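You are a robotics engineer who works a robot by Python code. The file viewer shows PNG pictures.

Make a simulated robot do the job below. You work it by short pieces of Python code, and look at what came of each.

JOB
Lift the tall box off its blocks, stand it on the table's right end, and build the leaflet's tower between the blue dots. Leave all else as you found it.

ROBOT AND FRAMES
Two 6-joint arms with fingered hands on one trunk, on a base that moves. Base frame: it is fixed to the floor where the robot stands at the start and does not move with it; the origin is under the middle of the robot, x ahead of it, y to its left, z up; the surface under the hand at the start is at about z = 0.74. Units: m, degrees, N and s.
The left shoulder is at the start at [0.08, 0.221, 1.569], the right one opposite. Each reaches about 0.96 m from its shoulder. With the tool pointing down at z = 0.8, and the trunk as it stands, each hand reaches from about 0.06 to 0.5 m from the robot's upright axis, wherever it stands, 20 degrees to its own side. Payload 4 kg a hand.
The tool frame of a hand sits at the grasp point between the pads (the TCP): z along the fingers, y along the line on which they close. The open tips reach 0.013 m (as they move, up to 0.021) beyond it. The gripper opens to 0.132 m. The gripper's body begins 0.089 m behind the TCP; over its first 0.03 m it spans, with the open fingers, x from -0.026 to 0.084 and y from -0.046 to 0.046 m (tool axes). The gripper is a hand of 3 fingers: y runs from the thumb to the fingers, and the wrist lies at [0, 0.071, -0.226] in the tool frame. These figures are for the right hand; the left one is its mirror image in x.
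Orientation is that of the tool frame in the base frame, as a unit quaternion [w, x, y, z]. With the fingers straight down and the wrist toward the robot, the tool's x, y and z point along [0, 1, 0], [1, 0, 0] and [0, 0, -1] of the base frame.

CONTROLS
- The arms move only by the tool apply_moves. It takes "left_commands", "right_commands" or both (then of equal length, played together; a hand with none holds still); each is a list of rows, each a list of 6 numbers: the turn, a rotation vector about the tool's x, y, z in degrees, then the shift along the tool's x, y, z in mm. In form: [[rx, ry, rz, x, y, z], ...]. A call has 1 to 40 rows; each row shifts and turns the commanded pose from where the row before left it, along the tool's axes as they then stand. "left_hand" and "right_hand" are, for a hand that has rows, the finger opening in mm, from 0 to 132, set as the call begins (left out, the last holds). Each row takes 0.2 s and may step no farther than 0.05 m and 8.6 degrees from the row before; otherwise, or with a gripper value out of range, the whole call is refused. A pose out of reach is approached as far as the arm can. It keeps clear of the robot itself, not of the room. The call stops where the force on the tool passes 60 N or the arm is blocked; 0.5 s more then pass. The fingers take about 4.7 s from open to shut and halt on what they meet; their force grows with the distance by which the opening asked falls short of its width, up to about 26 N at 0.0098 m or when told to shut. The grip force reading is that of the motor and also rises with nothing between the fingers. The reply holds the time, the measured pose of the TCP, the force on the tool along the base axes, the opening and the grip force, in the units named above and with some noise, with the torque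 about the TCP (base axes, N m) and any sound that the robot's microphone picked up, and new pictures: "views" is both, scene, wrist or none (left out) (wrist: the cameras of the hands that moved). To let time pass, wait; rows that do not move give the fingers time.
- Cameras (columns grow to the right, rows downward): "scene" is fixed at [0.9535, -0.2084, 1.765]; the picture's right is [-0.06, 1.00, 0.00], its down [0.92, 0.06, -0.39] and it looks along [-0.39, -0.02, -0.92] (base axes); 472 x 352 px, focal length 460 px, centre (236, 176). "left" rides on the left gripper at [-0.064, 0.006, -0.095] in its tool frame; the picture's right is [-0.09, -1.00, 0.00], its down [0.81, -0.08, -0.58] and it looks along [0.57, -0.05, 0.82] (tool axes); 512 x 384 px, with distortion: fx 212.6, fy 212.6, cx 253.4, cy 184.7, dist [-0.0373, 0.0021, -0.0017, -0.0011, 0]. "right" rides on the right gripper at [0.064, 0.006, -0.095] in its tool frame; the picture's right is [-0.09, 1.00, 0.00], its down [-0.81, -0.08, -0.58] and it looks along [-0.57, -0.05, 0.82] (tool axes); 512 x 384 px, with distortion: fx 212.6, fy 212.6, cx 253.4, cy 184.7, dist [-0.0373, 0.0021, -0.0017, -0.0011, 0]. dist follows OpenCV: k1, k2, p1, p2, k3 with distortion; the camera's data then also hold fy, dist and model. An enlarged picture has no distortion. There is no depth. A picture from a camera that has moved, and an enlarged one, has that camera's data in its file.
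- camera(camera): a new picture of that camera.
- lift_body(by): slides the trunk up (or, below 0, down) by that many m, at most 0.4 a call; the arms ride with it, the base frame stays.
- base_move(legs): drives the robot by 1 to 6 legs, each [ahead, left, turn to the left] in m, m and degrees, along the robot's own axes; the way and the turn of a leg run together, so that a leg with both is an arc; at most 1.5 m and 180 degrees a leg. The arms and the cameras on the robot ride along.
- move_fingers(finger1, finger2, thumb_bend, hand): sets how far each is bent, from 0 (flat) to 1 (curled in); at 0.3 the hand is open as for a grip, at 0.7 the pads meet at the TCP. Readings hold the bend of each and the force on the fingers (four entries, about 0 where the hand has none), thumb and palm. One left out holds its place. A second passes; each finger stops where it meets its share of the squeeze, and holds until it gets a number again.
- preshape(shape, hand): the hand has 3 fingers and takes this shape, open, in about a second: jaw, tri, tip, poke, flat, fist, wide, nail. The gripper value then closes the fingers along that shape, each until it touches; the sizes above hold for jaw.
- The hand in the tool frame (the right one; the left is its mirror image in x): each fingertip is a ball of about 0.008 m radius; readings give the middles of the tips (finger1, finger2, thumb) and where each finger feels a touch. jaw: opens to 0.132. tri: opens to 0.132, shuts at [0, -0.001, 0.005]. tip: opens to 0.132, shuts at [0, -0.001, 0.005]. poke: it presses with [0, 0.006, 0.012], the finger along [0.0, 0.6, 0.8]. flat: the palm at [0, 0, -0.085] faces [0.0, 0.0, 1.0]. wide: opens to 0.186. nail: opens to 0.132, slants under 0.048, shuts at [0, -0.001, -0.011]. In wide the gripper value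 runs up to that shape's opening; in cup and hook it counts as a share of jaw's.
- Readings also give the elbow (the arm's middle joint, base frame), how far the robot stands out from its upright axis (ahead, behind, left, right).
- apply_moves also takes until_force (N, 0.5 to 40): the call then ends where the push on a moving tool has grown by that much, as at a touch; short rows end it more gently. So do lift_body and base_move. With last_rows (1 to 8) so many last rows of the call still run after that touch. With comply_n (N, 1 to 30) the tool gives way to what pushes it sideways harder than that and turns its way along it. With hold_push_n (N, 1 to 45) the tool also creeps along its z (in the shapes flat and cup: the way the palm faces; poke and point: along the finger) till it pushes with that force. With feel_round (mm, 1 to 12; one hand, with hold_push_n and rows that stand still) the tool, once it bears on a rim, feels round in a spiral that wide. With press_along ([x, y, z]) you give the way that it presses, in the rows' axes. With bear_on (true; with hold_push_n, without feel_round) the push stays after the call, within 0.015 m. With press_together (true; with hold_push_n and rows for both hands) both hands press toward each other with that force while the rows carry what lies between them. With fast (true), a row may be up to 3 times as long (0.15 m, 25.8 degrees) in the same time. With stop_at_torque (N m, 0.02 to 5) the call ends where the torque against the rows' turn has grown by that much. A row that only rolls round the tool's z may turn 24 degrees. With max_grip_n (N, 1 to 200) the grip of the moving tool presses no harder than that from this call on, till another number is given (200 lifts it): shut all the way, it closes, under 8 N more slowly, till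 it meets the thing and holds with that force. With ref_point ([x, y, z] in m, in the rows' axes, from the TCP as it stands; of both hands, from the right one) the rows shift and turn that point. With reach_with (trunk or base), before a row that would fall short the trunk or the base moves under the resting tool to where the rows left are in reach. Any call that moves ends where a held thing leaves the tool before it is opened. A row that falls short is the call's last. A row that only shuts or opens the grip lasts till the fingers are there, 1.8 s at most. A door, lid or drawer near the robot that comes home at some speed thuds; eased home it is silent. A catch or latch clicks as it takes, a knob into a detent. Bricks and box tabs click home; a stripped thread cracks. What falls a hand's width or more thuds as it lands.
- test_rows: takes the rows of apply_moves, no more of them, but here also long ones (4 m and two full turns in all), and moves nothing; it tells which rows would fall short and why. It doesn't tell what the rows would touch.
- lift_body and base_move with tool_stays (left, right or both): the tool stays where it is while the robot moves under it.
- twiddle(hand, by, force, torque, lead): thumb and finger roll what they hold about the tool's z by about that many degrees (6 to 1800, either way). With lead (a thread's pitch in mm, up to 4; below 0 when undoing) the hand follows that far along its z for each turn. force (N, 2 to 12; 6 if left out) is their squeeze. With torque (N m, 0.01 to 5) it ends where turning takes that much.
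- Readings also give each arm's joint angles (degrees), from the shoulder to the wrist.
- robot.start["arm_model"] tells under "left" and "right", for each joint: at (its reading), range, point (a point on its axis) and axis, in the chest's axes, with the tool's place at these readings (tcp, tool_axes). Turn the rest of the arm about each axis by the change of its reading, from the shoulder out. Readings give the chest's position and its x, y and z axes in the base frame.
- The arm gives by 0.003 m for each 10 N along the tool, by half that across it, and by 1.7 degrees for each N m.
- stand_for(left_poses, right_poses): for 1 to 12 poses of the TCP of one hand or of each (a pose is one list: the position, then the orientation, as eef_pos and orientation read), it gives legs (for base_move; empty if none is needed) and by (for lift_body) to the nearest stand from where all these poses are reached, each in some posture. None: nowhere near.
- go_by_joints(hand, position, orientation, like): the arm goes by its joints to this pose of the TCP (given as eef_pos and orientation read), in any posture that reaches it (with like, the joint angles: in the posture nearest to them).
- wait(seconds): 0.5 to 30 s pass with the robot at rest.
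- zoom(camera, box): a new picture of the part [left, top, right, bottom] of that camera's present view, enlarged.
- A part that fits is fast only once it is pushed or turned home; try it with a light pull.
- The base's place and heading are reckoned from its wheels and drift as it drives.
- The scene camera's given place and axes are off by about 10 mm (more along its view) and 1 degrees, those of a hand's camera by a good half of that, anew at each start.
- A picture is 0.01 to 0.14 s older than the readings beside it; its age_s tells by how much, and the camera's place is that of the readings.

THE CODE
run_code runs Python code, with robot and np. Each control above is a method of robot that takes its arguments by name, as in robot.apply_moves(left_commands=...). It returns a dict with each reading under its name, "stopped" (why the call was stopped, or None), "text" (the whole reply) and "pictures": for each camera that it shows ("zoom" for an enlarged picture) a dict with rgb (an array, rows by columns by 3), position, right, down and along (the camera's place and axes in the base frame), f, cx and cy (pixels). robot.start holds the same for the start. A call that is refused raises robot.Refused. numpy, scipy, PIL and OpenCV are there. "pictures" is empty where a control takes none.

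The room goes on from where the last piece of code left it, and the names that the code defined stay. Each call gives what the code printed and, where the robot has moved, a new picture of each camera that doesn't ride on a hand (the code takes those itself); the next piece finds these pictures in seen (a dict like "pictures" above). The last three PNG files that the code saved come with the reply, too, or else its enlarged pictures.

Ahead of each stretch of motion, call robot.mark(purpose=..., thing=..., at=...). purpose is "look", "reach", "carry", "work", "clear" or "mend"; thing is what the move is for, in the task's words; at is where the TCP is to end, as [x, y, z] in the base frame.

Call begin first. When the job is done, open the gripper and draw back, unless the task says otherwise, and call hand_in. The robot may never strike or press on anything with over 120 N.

Request:
begin()

```text
The code runs in /workdir/runs/start0.
t: 0.0
left_eef_pos: [0.6219, 0.1103, 0.9862]
left_orientation: [-0.001, 0.707, 0.707, 0.0]
left_contact_force: [-0.2, -0.1, -0.2]
left_wrist_torque: [0.0, 0.02, 0.0]
left_opening: 0.132
left_grasp_force: 0.0
left_shape: jaw
left_bend: [0.3, 0.3, 0.3]
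left_finger forces: [0.0, 0.0, 0.0, 0.0, 0.0, 0.0]
left_fingertips: [[-0.0125, 0.0738, 0.0052], [0.0113, 0.0738, 0.0041], [0.0005, -0.0737, 0.0041]]
left_joint angles: [-10.1, 46.1, 0.0, 29.4, 7.1, -114.8, 10.8]
left_elbow: [0.3706, 0.1697, 1.334]
right_eef_pos: [0.551, -0.401, 0.9405]
right_orientation: [-0.001, 0.707, 0.707, -0.001]
right_contact_force: [0.3, 0.2, 0.4]
right_wrist_torque: [0.01, 0.01, 0.02]
right_opening: 0.1317
right_grasp_force: 0.1
right_shape: jaw
right_bend: [0.3, 0.3, 0.3]
right_finger forces: [0.0, 0.0, 0.1, 0.0, 0.1, 0.1]
right_fingertips: [[0.0115, 0.0745, 0.0052], [-0.0125, 0.0741, 0.005], [0.0002, -0.0751, 0.0038]]
right_joint angles: [18.4, 33.7, 0.0, 44.3, -13.0, -115.7, -20.1]
right_elbow: [0.3073, -0.2944, 1.2802]
trunk travel left (down, up): [-0.821, 0.019]
robot x, y, heading: [0.0002, -0.0002, -0.0]
stands out: [0.753, 0.29, 0.303, 0.451]
chest position: [0.0059, -0.0012, 1.5677]
chest axes: [[1.0, 0.0, -0.0035], [0.0, 1.0, 0.0008], [0.0035, -0.0008, 1.0]]
at 0 s; pictures: scene
```

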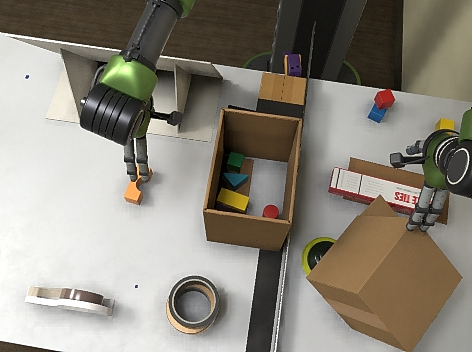

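```python
from PIL import Image
import json
print(robot.start.keys())
print(robot.start['arm_model'])
P={}
for c in ['scene','left','right']:
    r=robot.camera(camera=c)
    p=r['pictures'][c]; P[c]=p
    print(c,{k:v for k,v in p.items() if k!='rgb'})
    im=Image.fromarray(p['rgb']); im=im.resize((im.width*3,im.height*3),Image.LANCZOS); im.save(f'{c}.png')
```

```text
dict_keys(['stopped', 'text', 't', 'left_eef_pos', 'left_orientation', 'left_contact_force', 'left_wrist_torque', 'left_opening', 'left_grasp_force', 'left_shape', 'left_bend', 'left_finger forces', 'left_fingertips', 'left_joint angles', 'left_elbow', 'right_eef_pos', 'right_orientation', 'right_contact_force', 'right_wrist_torque', 'right_opening', 'right_grasp_force', 'right_shape', 'right_bend', 'right_finger forces', 'right_fingertips', 'right_joint angles', 'right_elbow', 'trunk travel left (down, up)', 'robot x, y, heading', 'stands out', 'chest position', 'chest axes', 'pictures', 'arm_model'])
{'left': {'at': [-10.13, 46.13, 0.0, 29.36, 7.12, -114.76, 10.79], 'range': [[-107.0, 107.0], [-66.0, 124.0], [0.0, 0.0], [2.0, 147.0], [-164.0, 164.0], [-115.0, 115.0], [-172.0, 172.0]], 'point': [[0.0741, 0.2222, 0.1038], [0.0745, 0.2221, 0.0002], [0.1546, 0.2078, -0.0774], [0.3673, 0.1697, -0.2312], [0.4625, 0.1527, -0.295], [0.6843, 0.1131, -0.3525], [0.6396, 0.1131, -0.4064]], 'axis': [[-0.0035, 0.0008, 1.0], [-0.1759, -0.9844, 0.0002], [0.0, 0.0, 0.0], [-0.1759, -0.9844, 0.0002], [-0.9539, 0.1705, 0.247], [-0.1444, -0.9822, 0.1203], [0.6384, 0.0004, 0.7697]], 'slides': [False, False, False, False, False, False, False], 'tcp': [0.6149, 0.1129, -0.5785], 'tool_axes': [[0.0002, 1.0, -0.0008], [1.0, -0.0002, 0.0057], [0.0057, -0.0008, -1.0]]}, 'right': {'at': [18.44, 33.66, 0.0, 44.29, -13.0, -115.74, -20.09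], 'range': [[-107.0, 107.0], [-66.0, 124.0], [0.0, 0.0], [2.0, 147.0], [-164.0, 164.0], [-115.0, 115.0], [-172.0, 172.0]], 'point': [[0.0741, -0.2195, 0.1042], [0.0745, -0.2196, 0.0006], [0.134, -0.2394, -0.0928], [0.3026, -0.2955, -0.2896], [0.3969, -0.3269, -0.3493], [0.6128, -0.3989, -0.397], [0.5681, -0.399, -0.4509]], 'axis': [[0.0035, -0.0008, -1.0], [-0.3163, -0.9486, -0.0003], [0.0, 0.0, 0.0], [-0.3163, -0.9486, -0.0003], [0.9285, -0.3095, -0.2053], [-0.2644, -0.939, 0.2199], [-0.6382, -0.0005, -0.7698]], 'slides': [False, False, False, False, False, False, False], 'tcp': [0.5434, -0.3991, -0.623], 'tool_axes': [[0.0001, 1.0, -0.0008], [1.0, -0.0001, 0.0059], [0.0059, -0.0008, -1.0]]}}
scene {'position': array([ 0.9535, -0.2084,  1.765 ]), 'right': array([-0.0642,  0.9979,  0.    ]), 'down': array([ 0.9204,  0.0592, -0.3864]), 'along': array([-0.3856, -0.0248, -0.9223]), 'f': 460.3, 'cx': 236.0, 'cy': 176.0, 'age_s': 0.106}
left {'position': array([0.6278, 0.0473, 1.081 ]), 'right': array([-0.9957, -0.0926,  0.0023]), 'down': array([-0.0743,  0.8135,  0.5769]), 'along': array([-0.0553,  0.5743, -0.8168]), 'f': 212.6, 'cx': 253.4, 'cy': 184.7, 'fy': 212.6, 'dist': array([-0.0373,  0.0021, -0.0017, -0.0011,  0.    ]), 'model': 'radial', 'age_s': 0.127}
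right {'position': array([ 0.556 , -0.3375,  1.0365]), 'right': array([ 0.9957, -0.0932, -0.001 ]), 'down': array([-0.0757, -0.8158,  0.5733]), 'along': array([-0.0543, -0.5707, -0.8193]), 'f': 212.6, 'cx': 253.4, 'cy': 184.7, 'fy': 212.6, 'dist': array([-0.0373,  0.0021, -0.0017, -0.0011,  0.    ]), 'model': 'radial', 'age_s': 0.134}
at 0 s; pictures: scene.png, left.png, right.png
```

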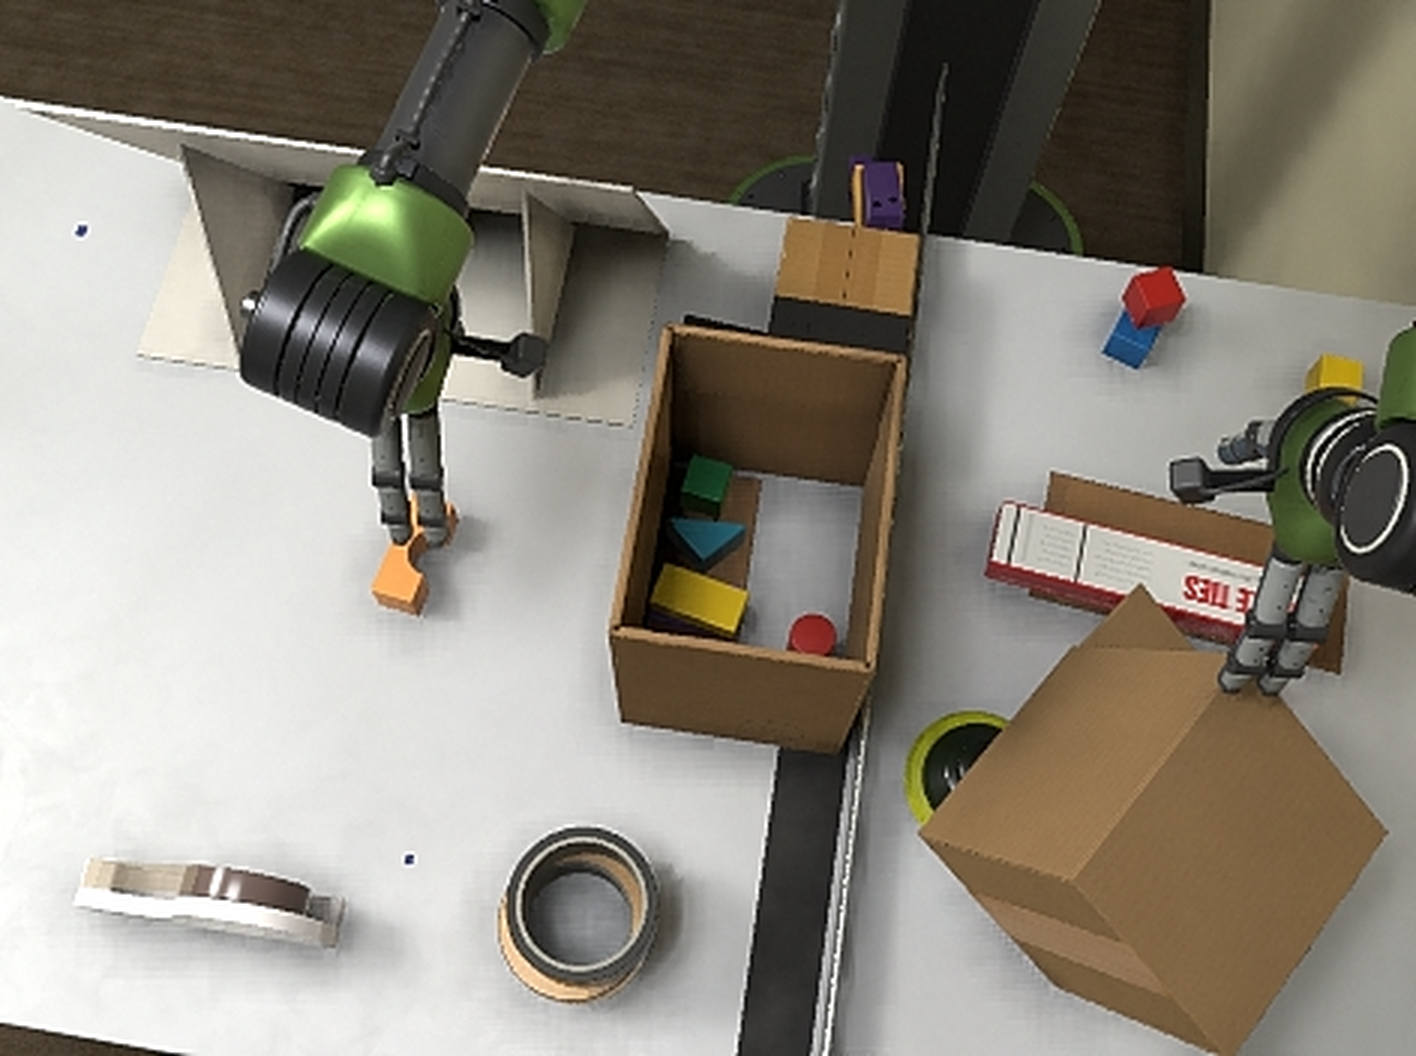

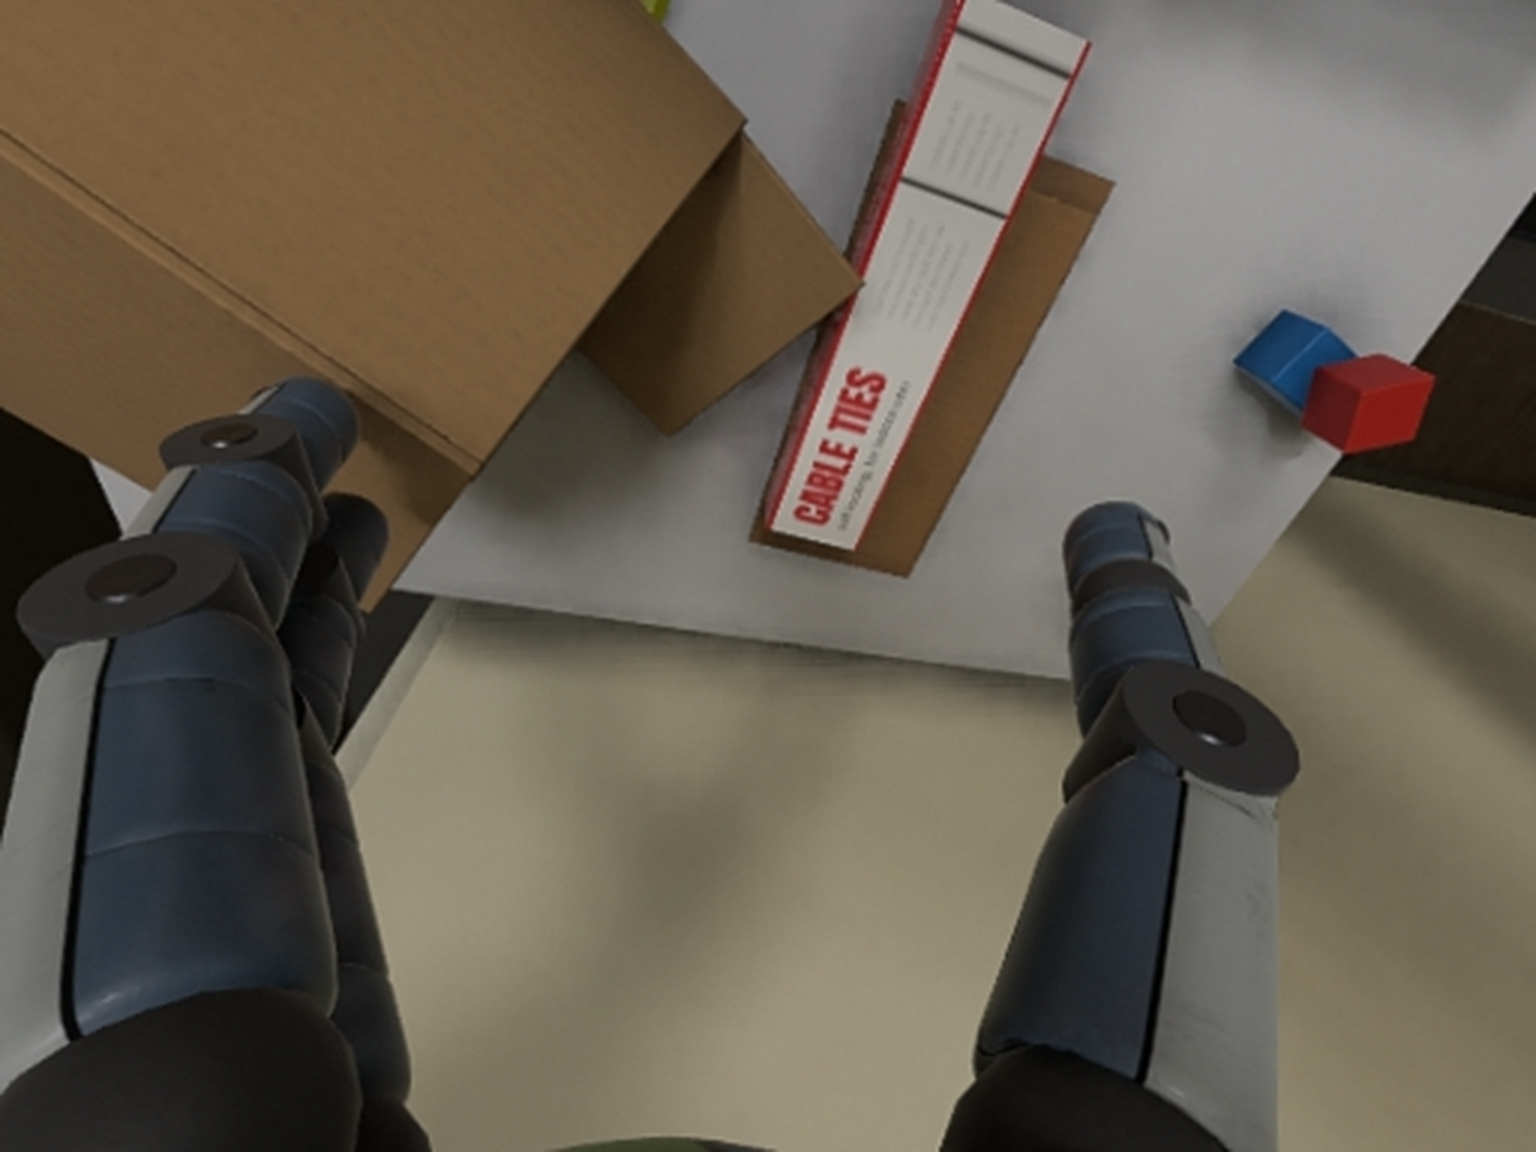

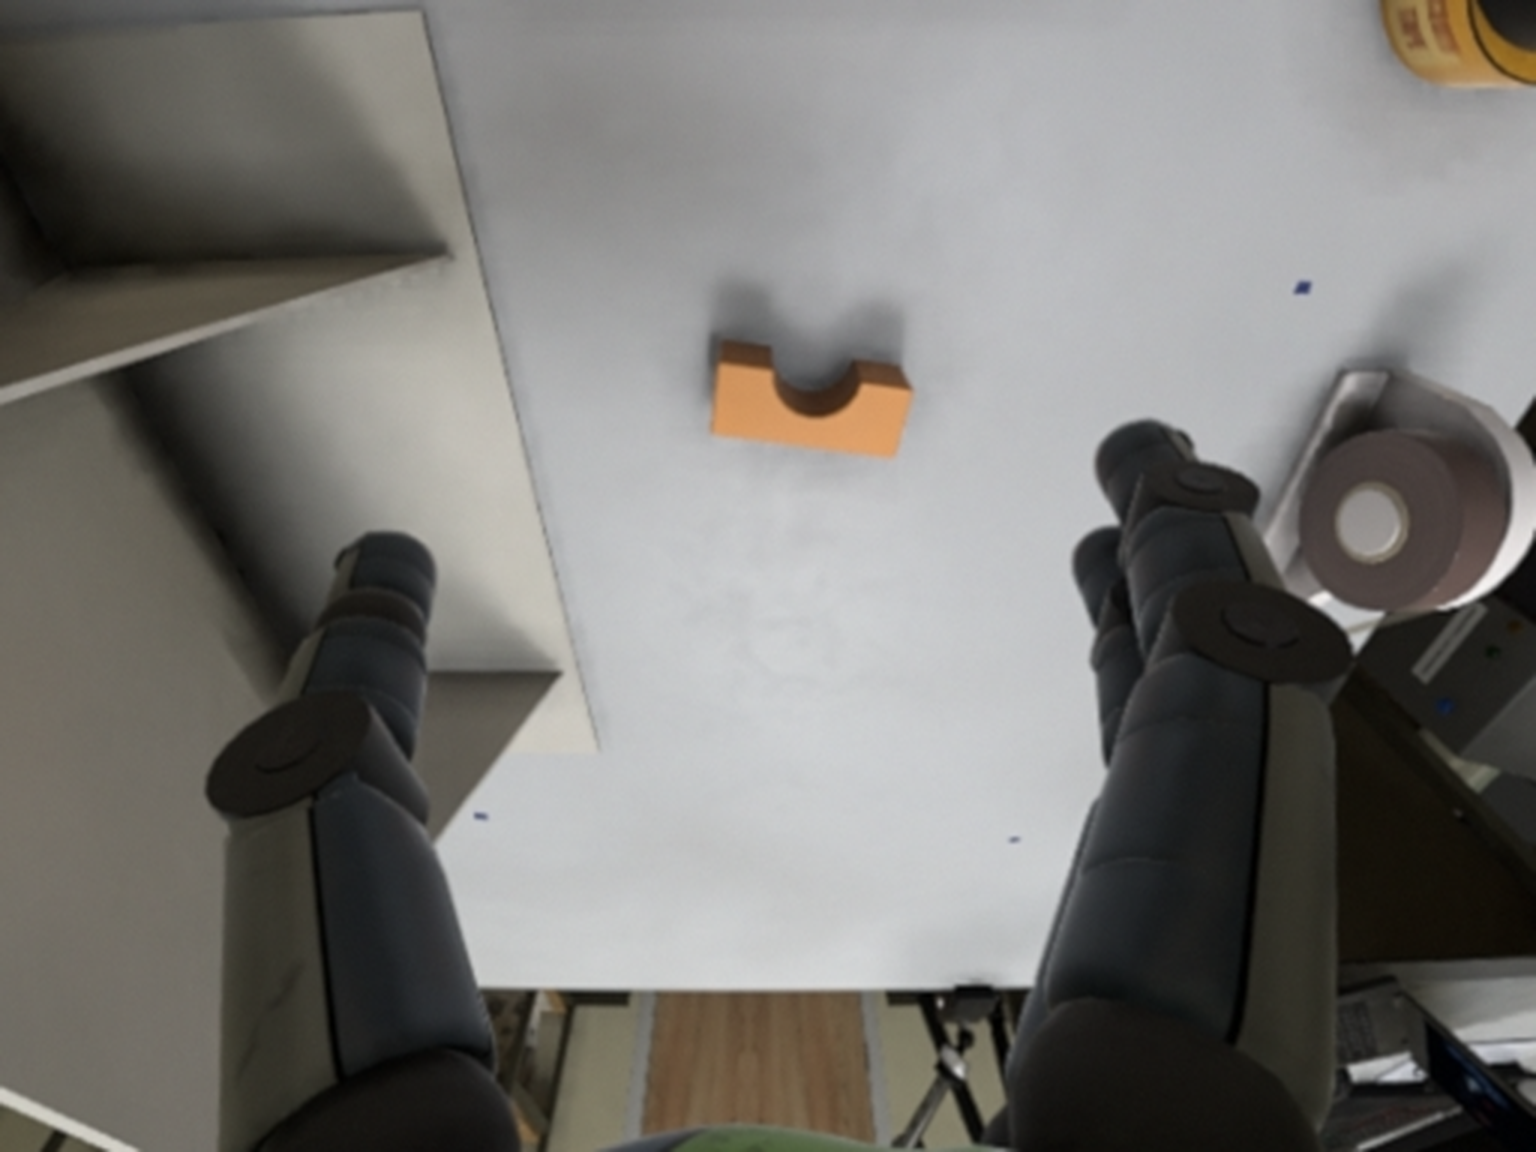

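```python
def zoom(cam,box,name):
    r=robot.zoom(camera=cam,box=box)
    p=r['pictures']['zoom']
    print(name,p['rgb'].shape,{k:v for k,v in p.items() if k!='rgb'})
    im=Image.fromarray(p['rgb']); s=max(1,round(1000/max(im.size)))
    im=im.resize((im.width*s,im.height*s),Image.LANCZOS); im.save(name+'.png'); p['s']=s
    return p
Z1=zoom('scene',[180,90,330,260],'z1')
Z2=zoom('scene',[0,20,240,160],'z2')
Z3=zoom('scene',[220,10,400,140],'z3')
```

```text
z1 (352, 472, 3) {'position': array([ 0.9535, -0.2084,  1.765 ]), 'right': array([-0.0642,  0.9979,  0.    ]), 'down': array([ 0.9204,  0.0592, -0.3864]), 'along': array([-0.3856, -0.0248, -0.9223]), 'f': 953.0, 'cx': 196.7, 'cy': 178.1, 'age_s': 0.106}
z2 (352, 472, 3) {'position': array([ 0.9535, -0.2084,  1.765 ]), 'right': array([-0.0642,  0.9979,  0.    ]), 'down': array([ 0.9204,  0.0592, -0.3864]), 'along': array([-0.3856, -0.0248, -0.9223]), 'f': 905.2, 'cx': 464.1, 'cy': 345.1, 'age_s': 0.106}
z3 (352, 472, 3) {'position': array([ 0.9535, -0.2084,  1.765 ]), 'right': array([-0.0642,  0.9979,  0.    ]), 'down': array([ 0.9204,  0.0592, -0.3864]), 'along': array([-0.3856, -0.0248, -0.9223]), 'f': 1206.9, 'cx': 42.0, 'cy': 440.8, 'age_s': 0.106}
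at 0 s; pictures: z1.png, z2.png, z3.png
```

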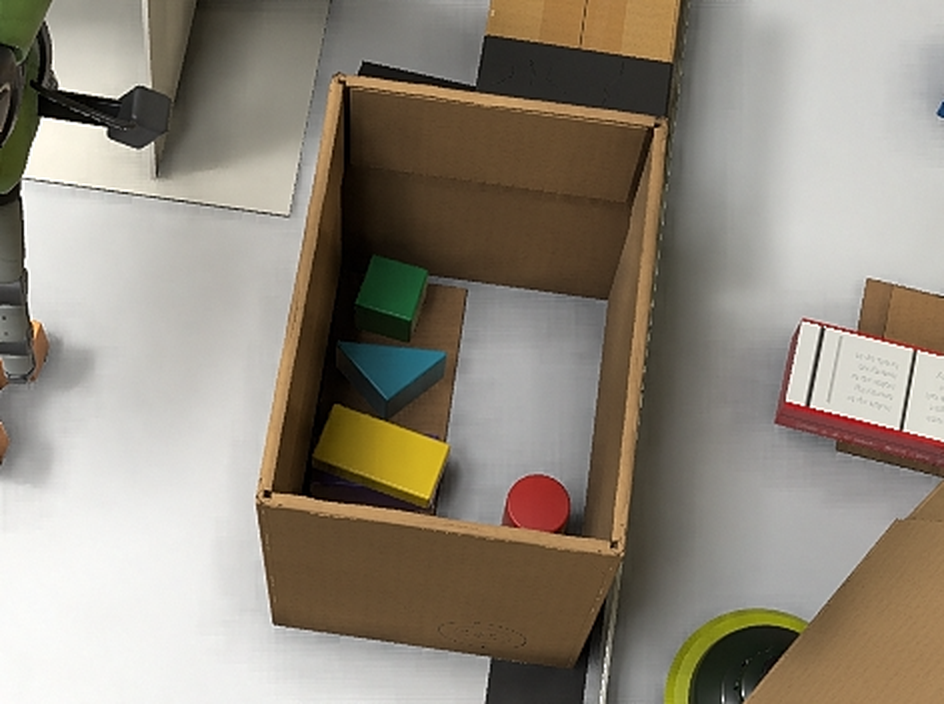

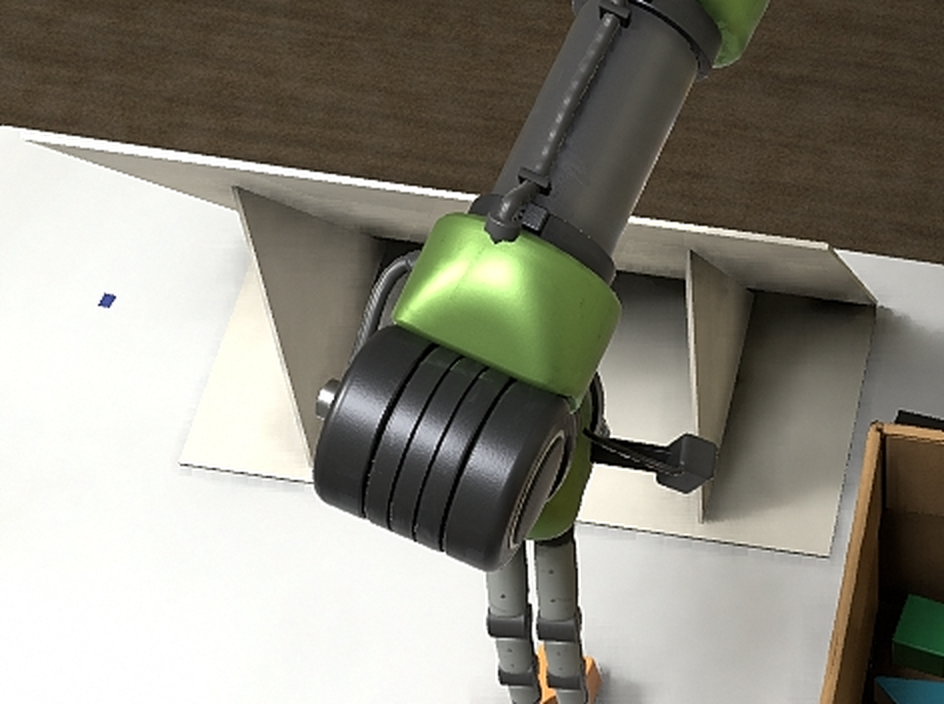

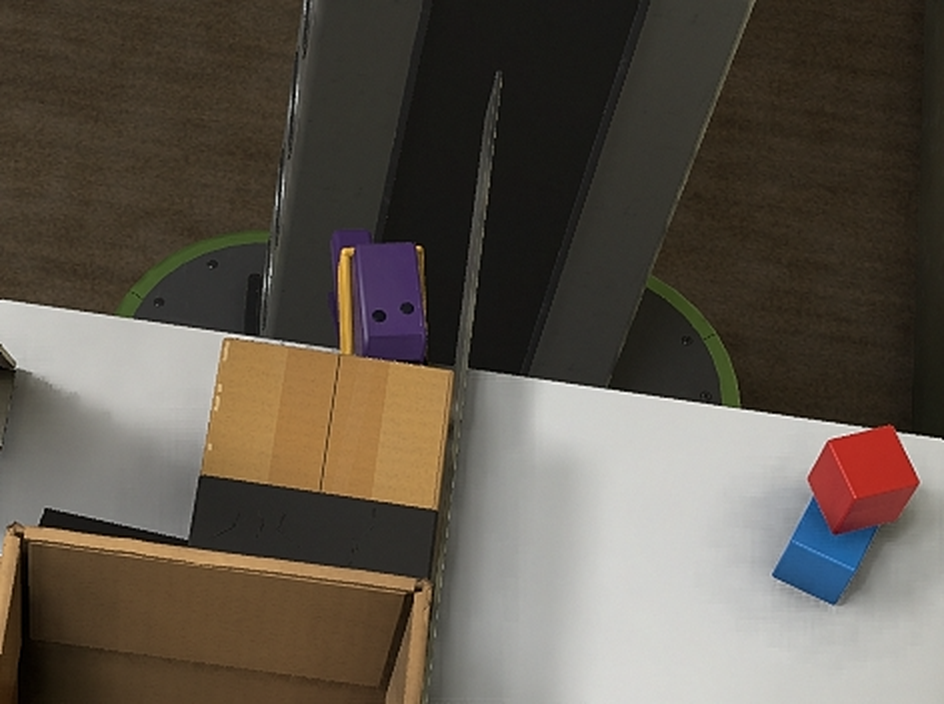

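```python
import cv2
def ray(p,u,v):
    if 'dist' in p and p.get('dist') is not None:
        K=np.array([[p['f'],0,p['cx']],[0,p.get('fy',p['f']),p['cy']],[0,0,1]])
        x,y=cv2.undistortPoints(np.array([[[u,v]]],float),K,np.array(p['dist'],float))[0,0]
    else:
        x=(u-p['cx'])/p['f']; y=(v-p['cy'])/p['f']
    d=np.array(p['along'])+x*np.array(p['right'])+y*np.array(p['down'])
    return np.array(p['position']),d/np.linalg.norm(d)
def bp(p,u,v,z=0.74,s=1):
    o,d=ray(p,u/s,v/s); return o+d*(z-o[2])/d[2]
def tri(*obs):
    A=np.zeros((3,3));b=np.zeros(3);R=[]
    for p,u,v in obs:
        o,d=ray(p,u,v);M=np.eye(3)-np.outer(d,d);A+=M;b+=M@o;R.append((o,M))
    X=np.linalg.solve(A,b)
    return X,[round(float(np.linalg.norm(M@(X-o))),4) for o,M in R]
def proj(p,X):
    X=np.atleast_2d(X)-np.array(p['position'])
    x=X@np.array(p['right']);y=X@np.array(p['down']);z=X@np.array(p['along'])
    x=x/z;y=y/z
    if p.get('dist') is not None:
        k1,k2,p1,p2,k3=p['dist'];r2=x*x+y*y;k=1+k1*r2+k2*r2*r2
        x,y=x*k+2*p1*x*y+p2*(r2+2*x*x),y*k+p1*(r2+2*y*y)+2*p2*x*y
    return np.stack([p['cx']+p['f']*x,p['cy']+p['f']*y],1)
np.set_printoptions(precision=4,suppress=True)
S=P['scene'];Rr=P['right'];L=P['left']
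print('dots scene',bp(S,82,231,s=3),bp(S,409,859,s=3))
print('dots right',bp(Rr,480,817,s=3),bp(Rr,1302,287,s=3),bp(Rr,1014,839,s=3))
print(tri((S,82/3,231/3),(Rr,480/3,817/3)),tri((S,409/3,859/3),(Rr,1302/3,287/3)))
print('table right edge',bp(Rr,490,989,s=3),bp(Rr,1030,988,s=3))
print('table near edge',bp(S,0,97,s=3),bp(S,1410,305,s=3),'far',bp(S,0,1023,s=3),bp(S,240,1055,s=3))
print('table left edge',bp(L,395,590,s=3),bp(L,1070,680,s=3))
print('stand base',bp(S,138,355,s=3),bp(S,630,425,s=3),bp(S,668,235,s=3))
print('box bottom',bp(S,622,720,s=3),bp(S,838,752,s=3))
print('divider',bp(S,820,1055,s=3),bp(S,865,720,s=3),bp(S,922,237,s=3))
Z4=zoom('scene',[290,140,472,352],'z4')
Z5=zoom('scene',[150,230,330,352],'z5')
Z6=zoom('scene',[0,230,170,352],'z6')
```

```text
dots scene [ 0.2763 -0.8068  0.74  ] [ 0.8009 -0.4373  0.74  ]
dots right [ 0.2849 -0.7836  0.74  ] [ 0.7935 -0.4209  0.74  ] [ 0.7227 -0.8568  0.74  ]
(array([ 0.261 , -0.8212,  0.7153]), [0.001, 0.001]) (array([ 0.8005, -0.4311,  0.7325]), [0.0078, 0.0078])
table right edge [ 0.1722 -1.1214  0.74  ] [ 0.7878 -1.177   0.74  ]
table near edge [ 0.1353 -0.9179  0.74  ] [0.2778 0.3553 0.74  ] far [ 0.9315 -0.7062  0.74  ] [ 0.9414 -0.5346  0.74  ]
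table left edge [0.8523 0.3404 0.74  ] [0.355  0.3842 0.74  ]
stand base [ 0.3971 -0.7293  0.74  ] [ 0.4365 -0.3066  0.74  ] [ 0.2472 -0.2892  0.74  ]
box bottom [ 0.6871 -0.2911  0.74  ] [ 0.7013 -0.1265  0.74  ]
divider [ 0.9156 -0.133   0.74  ] [ 0.6753 -0.1067  0.74  ] [ 0.2349 -0.0653  0.74  ]
z4 (352, 472, 3) {'position': array([ 0.9535, -0.2084,  1.765 ]), 'right': array([-0.0642,  0.9979,  0.    ]), 'down': array([ 0.9204,  0.0592, -0.3864]), 'along': array([-0.3856, -0.0248, -0.9223]), 'f': 764.2, 'cx': 80.2, 'cy': 59.8, 'age_s': 0.106}
z5 (352, 472, 3) {'position': array([ 0.9535, -0.2084,  1.765 ]), 'right': array([-0.0642,  0.9979,  0.    ]), 'down': array([ 0.9204,  0.0592, -0.3864]), 'along': array([-0.3856, -0.0248, -0.9223]), 'f': 1206.9, 'cx': 225.5, 'cy': -109.5, 'age_s': 0.106}
z6 (352, 472, 3) {'position': array([ 0.9535, -0.2084,  1.765 ]), 'right': array([-0.0642,  0.9979,  0.    ]), 'down': array([ 0.9204,  0.0592, -0.3864]), 'along': array([-0.3856, -0.0248, -0.9223]), 'f': 1277.9, 'cx': 655.2, 'cy': -136.7, 'age_s': 0.106}
at 0 s; pictures: z4.png, z5.png, z6.png
```

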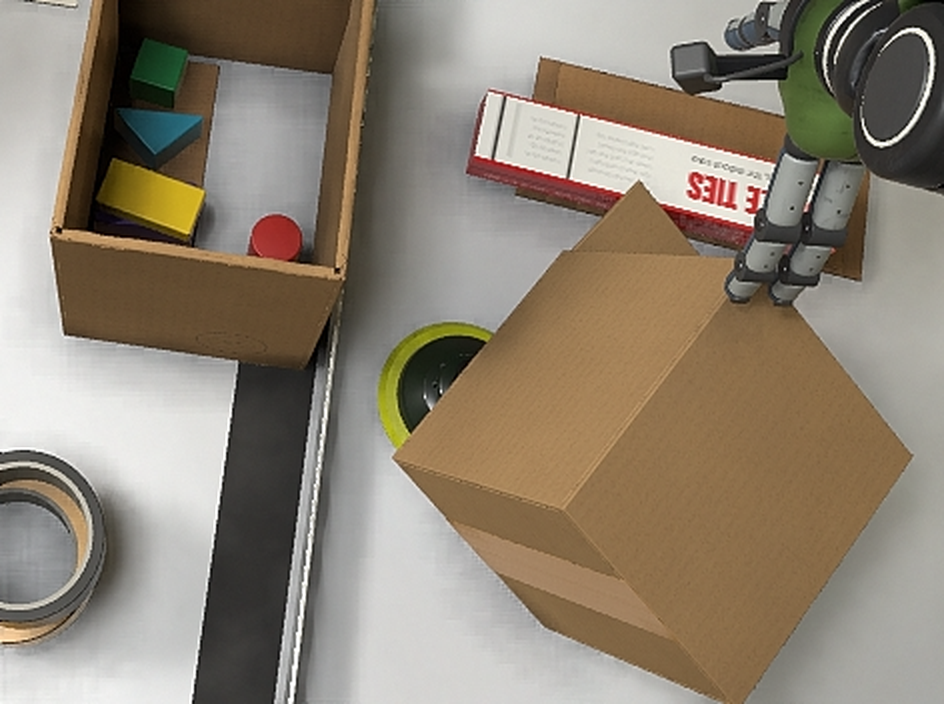

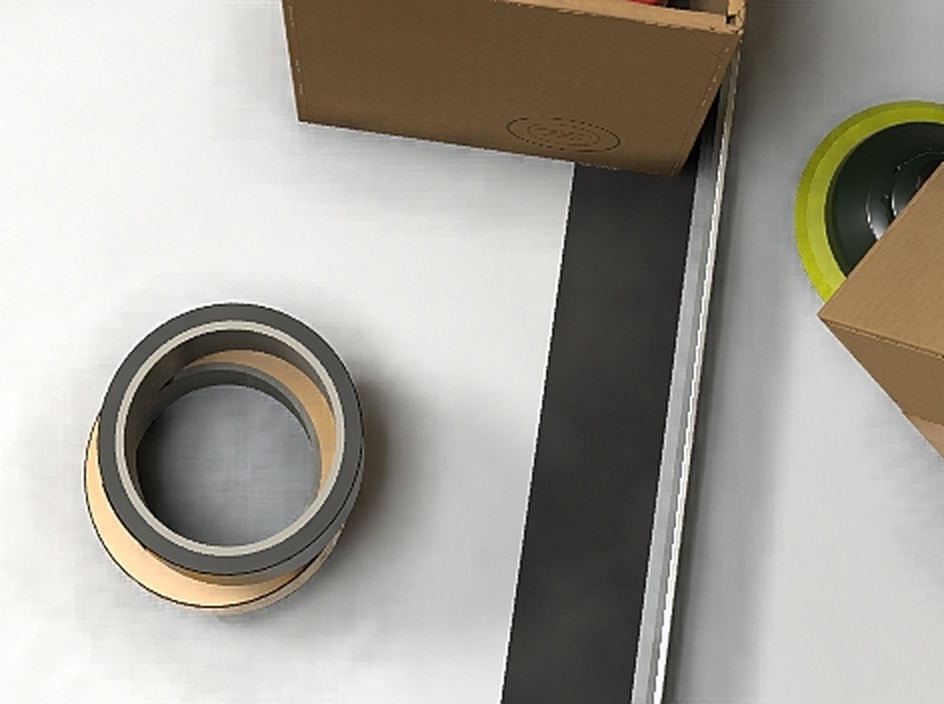

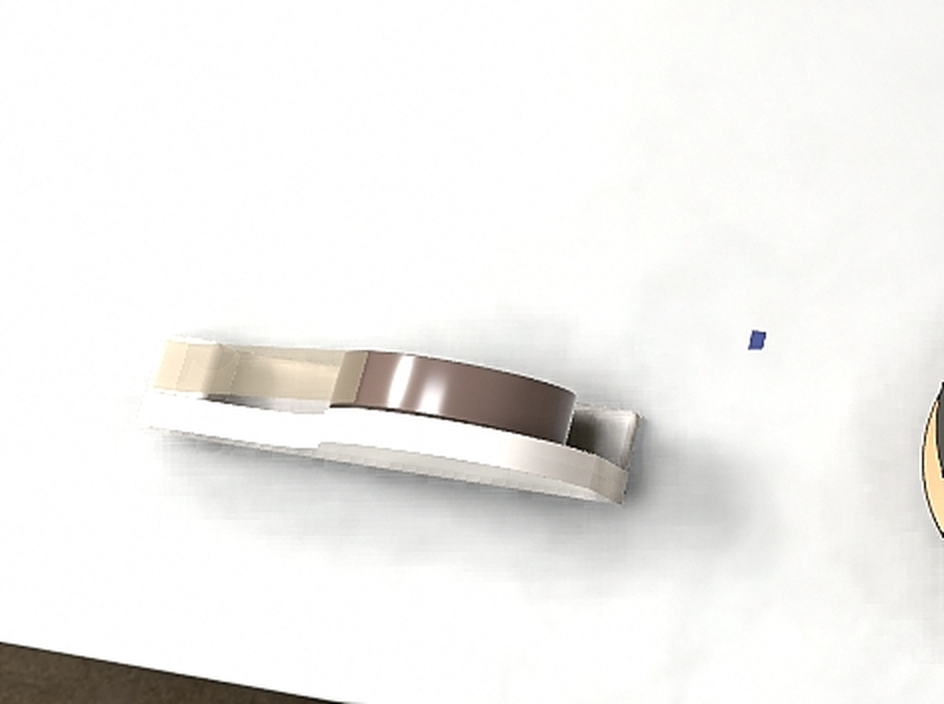

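```python
for z in [0.86,0.88,0.9,0.92,0.94,0.96,0.98]:
    print(z,[bp(Z1,u,v,z,2)[:2] for u,v in [(257,497),(624,556),(667,118),(333,72)]])
print('bottom',bp(Z1,273,624,0.74,2),bp(Z1,574,668,0.74,2),bp(Z1,608,299,0.74,2),bp(Z1,430,278,0.74,2))
print('stand')
for z in [0.86,0.9,0.94,0.98,1.02]:
    print(z,[bp(Z2,u,v,z,2)[:2] for u,v in [(25,138),(828,243)]])
print(bp(Z2,180,463,0.74,2),bp(Z2,828,556,0.74,2),bp(Z2,876,304,0.74,2))
Z7=zoom('scene',[205,140,295,230],'z7')
Z8=zoom('scene',[205,50,315,130],'z8')
Z9=zoom('scene',[380,80,472,170],'z9')
```

```text
0.86 [array([ 0.6556, -0.2958]), array([ 0.6744, -0.1124]), array([ 0.4256, -0.0934]), array([ 0.4084, -0.2767])]
0.88 [array([ 0.6622, -0.2939]), array([ 0.6806, -0.1145]), array([ 0.4372, -0.096 ]), array([ 0.4205, -0.2752])]
0.9 [array([ 0.6687, -0.2919]), array([ 0.6868, -0.1166]), array([ 0.4489, -0.0985]), array([ 0.4325, -0.2737])]
0.92 [array([ 0.6753, -0.29  ]), array([ 0.6929, -0.1188]), array([ 0.4606, -0.101 ]), array([ 0.4446, -0.2722])]
0.94 [array([ 0.6819, -0.2881]), array([ 0.6991, -0.1209]), array([ 0.4722, -0.1036]), array([ 0.4566, -0.2707])]
0.96 [array([ 0.6885, -0.2862]), array([ 0.7053, -0.123 ]), array([ 0.4839, -0.1061]), array([ 0.4686, -0.2691])]
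0.98 [array([ 0.6951, -0.2842]), array([ 0.7114, -0.1251]), array([ 0.4956, -0.1087]), array([ 0.4807, -0.2676])]
bottom [ 0.6888 -0.2919  0.74  ] [ 0.7027 -0.1258  0.74  ] [ 0.4803 -0.1119  0.74  ] [ 0.4734 -0.2175  0.74  ]
stand
0.86 [array([ 0.2399, -0.8167]), array([ 0.2865, -0.312 ])]
0.9 [array([ 0.2714, -0.7898]), array([ 0.316 , -0.3074])]
0.94 [array([ 0.303 , -0.7629]), array([ 0.3455, -0.3028])]
0.98 [array([ 0.3345, -0.736 ]), array([ 0.3749, -0.2983])]
1.02 [array([ 0.3661, -0.7092]), array([ 0.4044, -0.2937])]
[ 0.3968 -0.73    0.74  ] [ 0.437  -0.3052  0.74  ] [ 0.2455 -0.2892  0.74  ]
z7 (352, 472, 3) {'position': array([ 0.9535, -0.2084,  1.765 ]), 'right': array([-0.0642,  0.9979,  0.    ]), 'down': array([ 0.9204,  0.0592, -0.3864]), 'along': array([-0.3856, -0.0248, -0.9223]), 'f': 1800.2, 'cx': 181.2, 'cy': 140.8, 'age_s': 0.106}
z8 (352, 472, 3) {'position': array([ 0.9535, -0.2084,  1.765 ]), 'right': array([-0.0642,  0.9979,  0.    ]), 'down': array([ 0.9204,  0.0592, -0.3864]), 'along': array([-0.3856, -0.0248, -0.9223]), 'f': 1975.0, 'cx': 133.0, 'cy': 545.0, 'age_s': 0.106}
z9 (352, 472, 3) {'position': array([ 0.9535, -0.2084,  1.765 ]), 'right': array([-0.0642,  0.9979,  0.    ]), 'down': array([ 0.9204,  0.0592, -0.3864]), 'along': array([-0.3856, -0.0248, -0.9223]), 'f': 1800.2, 'cx': -451.0, 'cy': 375.5, 'age_s': 0.106}
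at 0 s; pictures: z7.png, z8.png, z9.png
```

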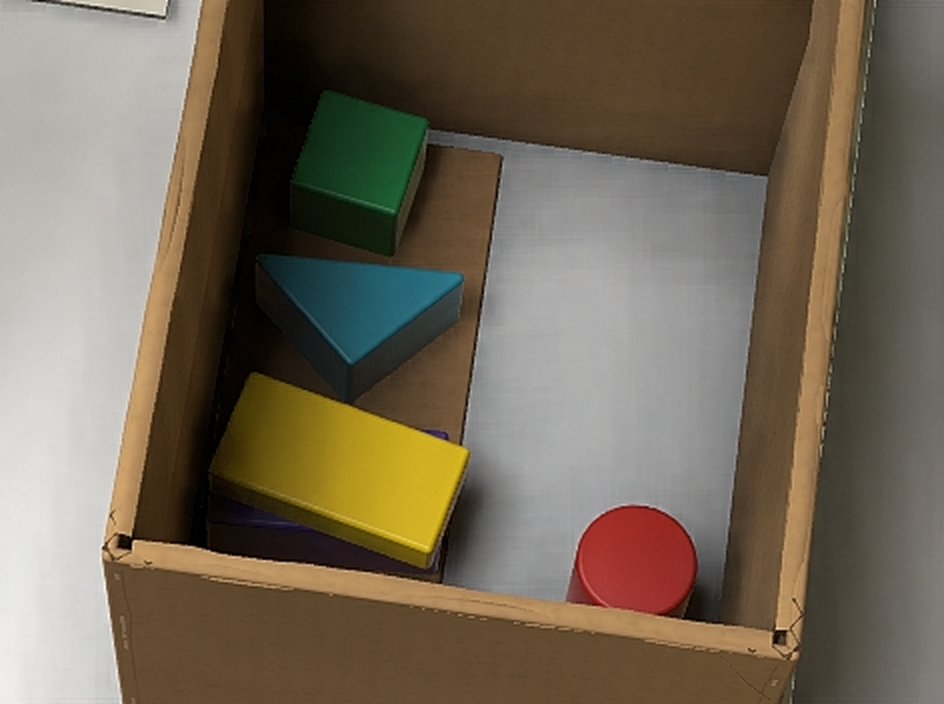

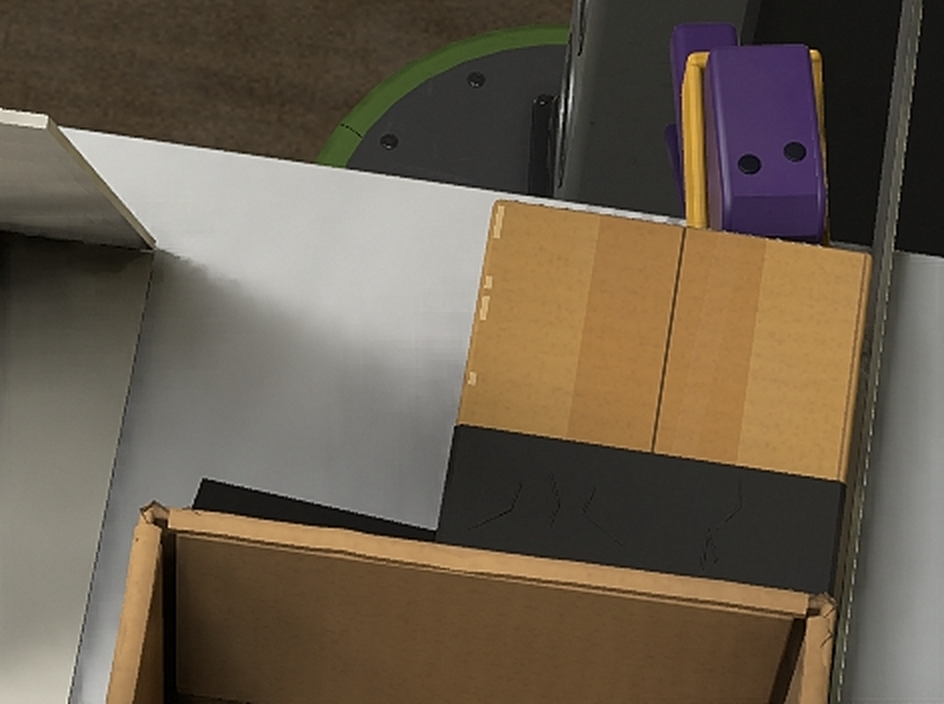

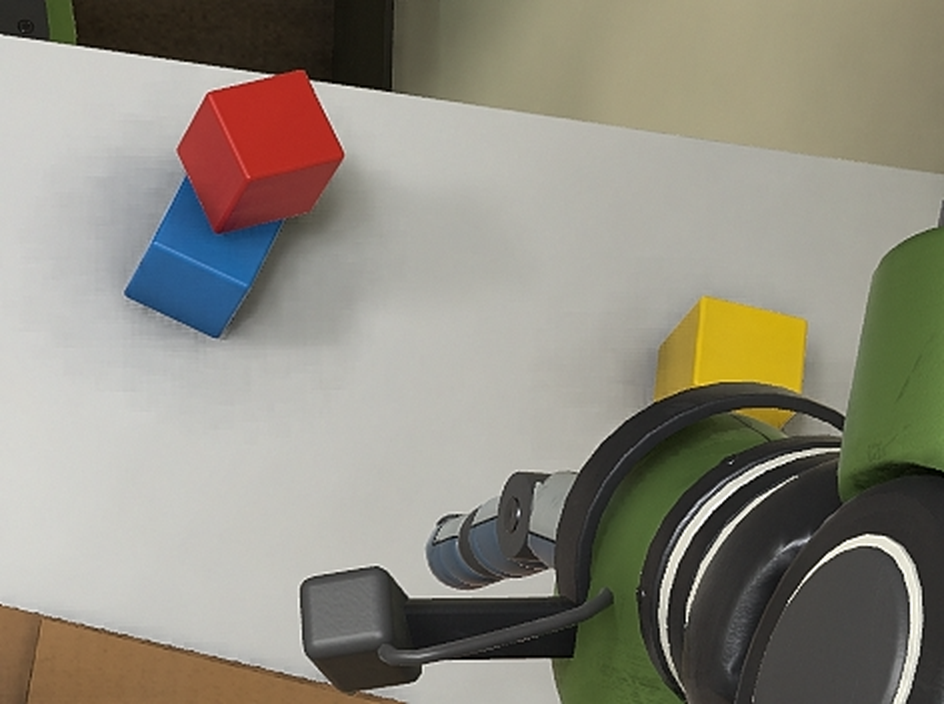

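```python
Za=zoom('scene',[265,190,345,270],'za')
Zb=zoom('scene',[270,10,350,130],'zb')
Zc=zoom('scene',[235,272,315,352],'zc')
for z in [0.74,0.8,0.9,1.0,1.05,1.1,1.2]:
    print(z,bp(Z3,499,72,z,2),bp(Z3,462,370,z,2),bp(Z5,657,700,z,2),bp(Z5,738,60,z,2))
```

```text
za (352, 472, 3) {'position': array([ 0.9535, -0.2084,  1.765 ]), 'right': array([-0.0642,  0.9979,  0.    ]), 'down': array([ 0.9204,  0.0592, -0.3864]), 'along': array([-0.3856, -0.0248, -0.9223]), 'f': 2025.2, 'cx': -67.6, 'cy': -61.6, 'age_s': 0.106}
zb (352, 472, 3) {'position': array([ 0.9535, -0.2084,  1.765 ]), 'right': array([-0.0642,  0.9979,  0.    ]), 'down': array([ 0.9204,  0.0592, -0.3864]), 'along': array([-0.3856, -0.0248, -0.9223]), 'f': 1350.1, 'cx': 18.9, 'cy': 486.9, 'age_s': 0.106}
zc (352, 472, 3) {'position': array([ 0.9535, -0.2084,  1.765 ]), 'right': array([-0.0642,  0.9979,  0.    ]), 'down': array([ 0.9204,  0.0592, -0.3864]), 'along': array([-0.3856, -0.0248, -0.9223]), 'f': 2025.2, 'cx': 64.4, 'cy': -422.4, 'age_s': 0.106}
0.74 [ 0.0415 -0.0443  0.74  ] [ 0.233  -0.0634  0.74  ] [ 0.9145 -0.1289  0.74  ] [ 0.6494 -0.1017  0.74  ]
0.8 [ 0.0948 -0.0539  0.8   ] [ 0.2752 -0.0718  0.8   ] [ 0.9168 -0.1336  0.8   ] [ 0.6672 -0.1079  0.8   ]
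0.9 [ 0.1838 -0.0699  0.9   ] [ 0.3455 -0.086   0.9   ] [ 0.9206 -0.1413  0.9   ] [ 0.6969 -0.1183  0.9   ]
1.0 [ 0.2728 -0.0859  1.    ] [ 0.4158 -0.1001  1.    ] [ 0.9244 -0.1491  1.    ] [ 0.7266 -0.1287  1.    ]
1.05 [ 0.3173 -0.0939  1.05  ] [ 0.4509 -0.1072  1.05  ] [ 0.9263 -0.153   1.05  ] [ 0.7414 -0.1339  1.05  ]
1.1 [ 0.3618 -0.1019  1.1   ] [ 0.4861 -0.1143  1.1   ] [ 0.9282 -0.1568  1.1   ] [ 0.7562 -0.1392  1.1   ]
1.2 [ 0.4508 -0.1179  1.2   ] [ 0.5564 -0.1284  1.2   ] [ 0.932  -0.1646  1.2   ] [ 0.7859 -0.1496  1.2   ]
at 0 s; pictures: za.png, zb.png, zc.png
```

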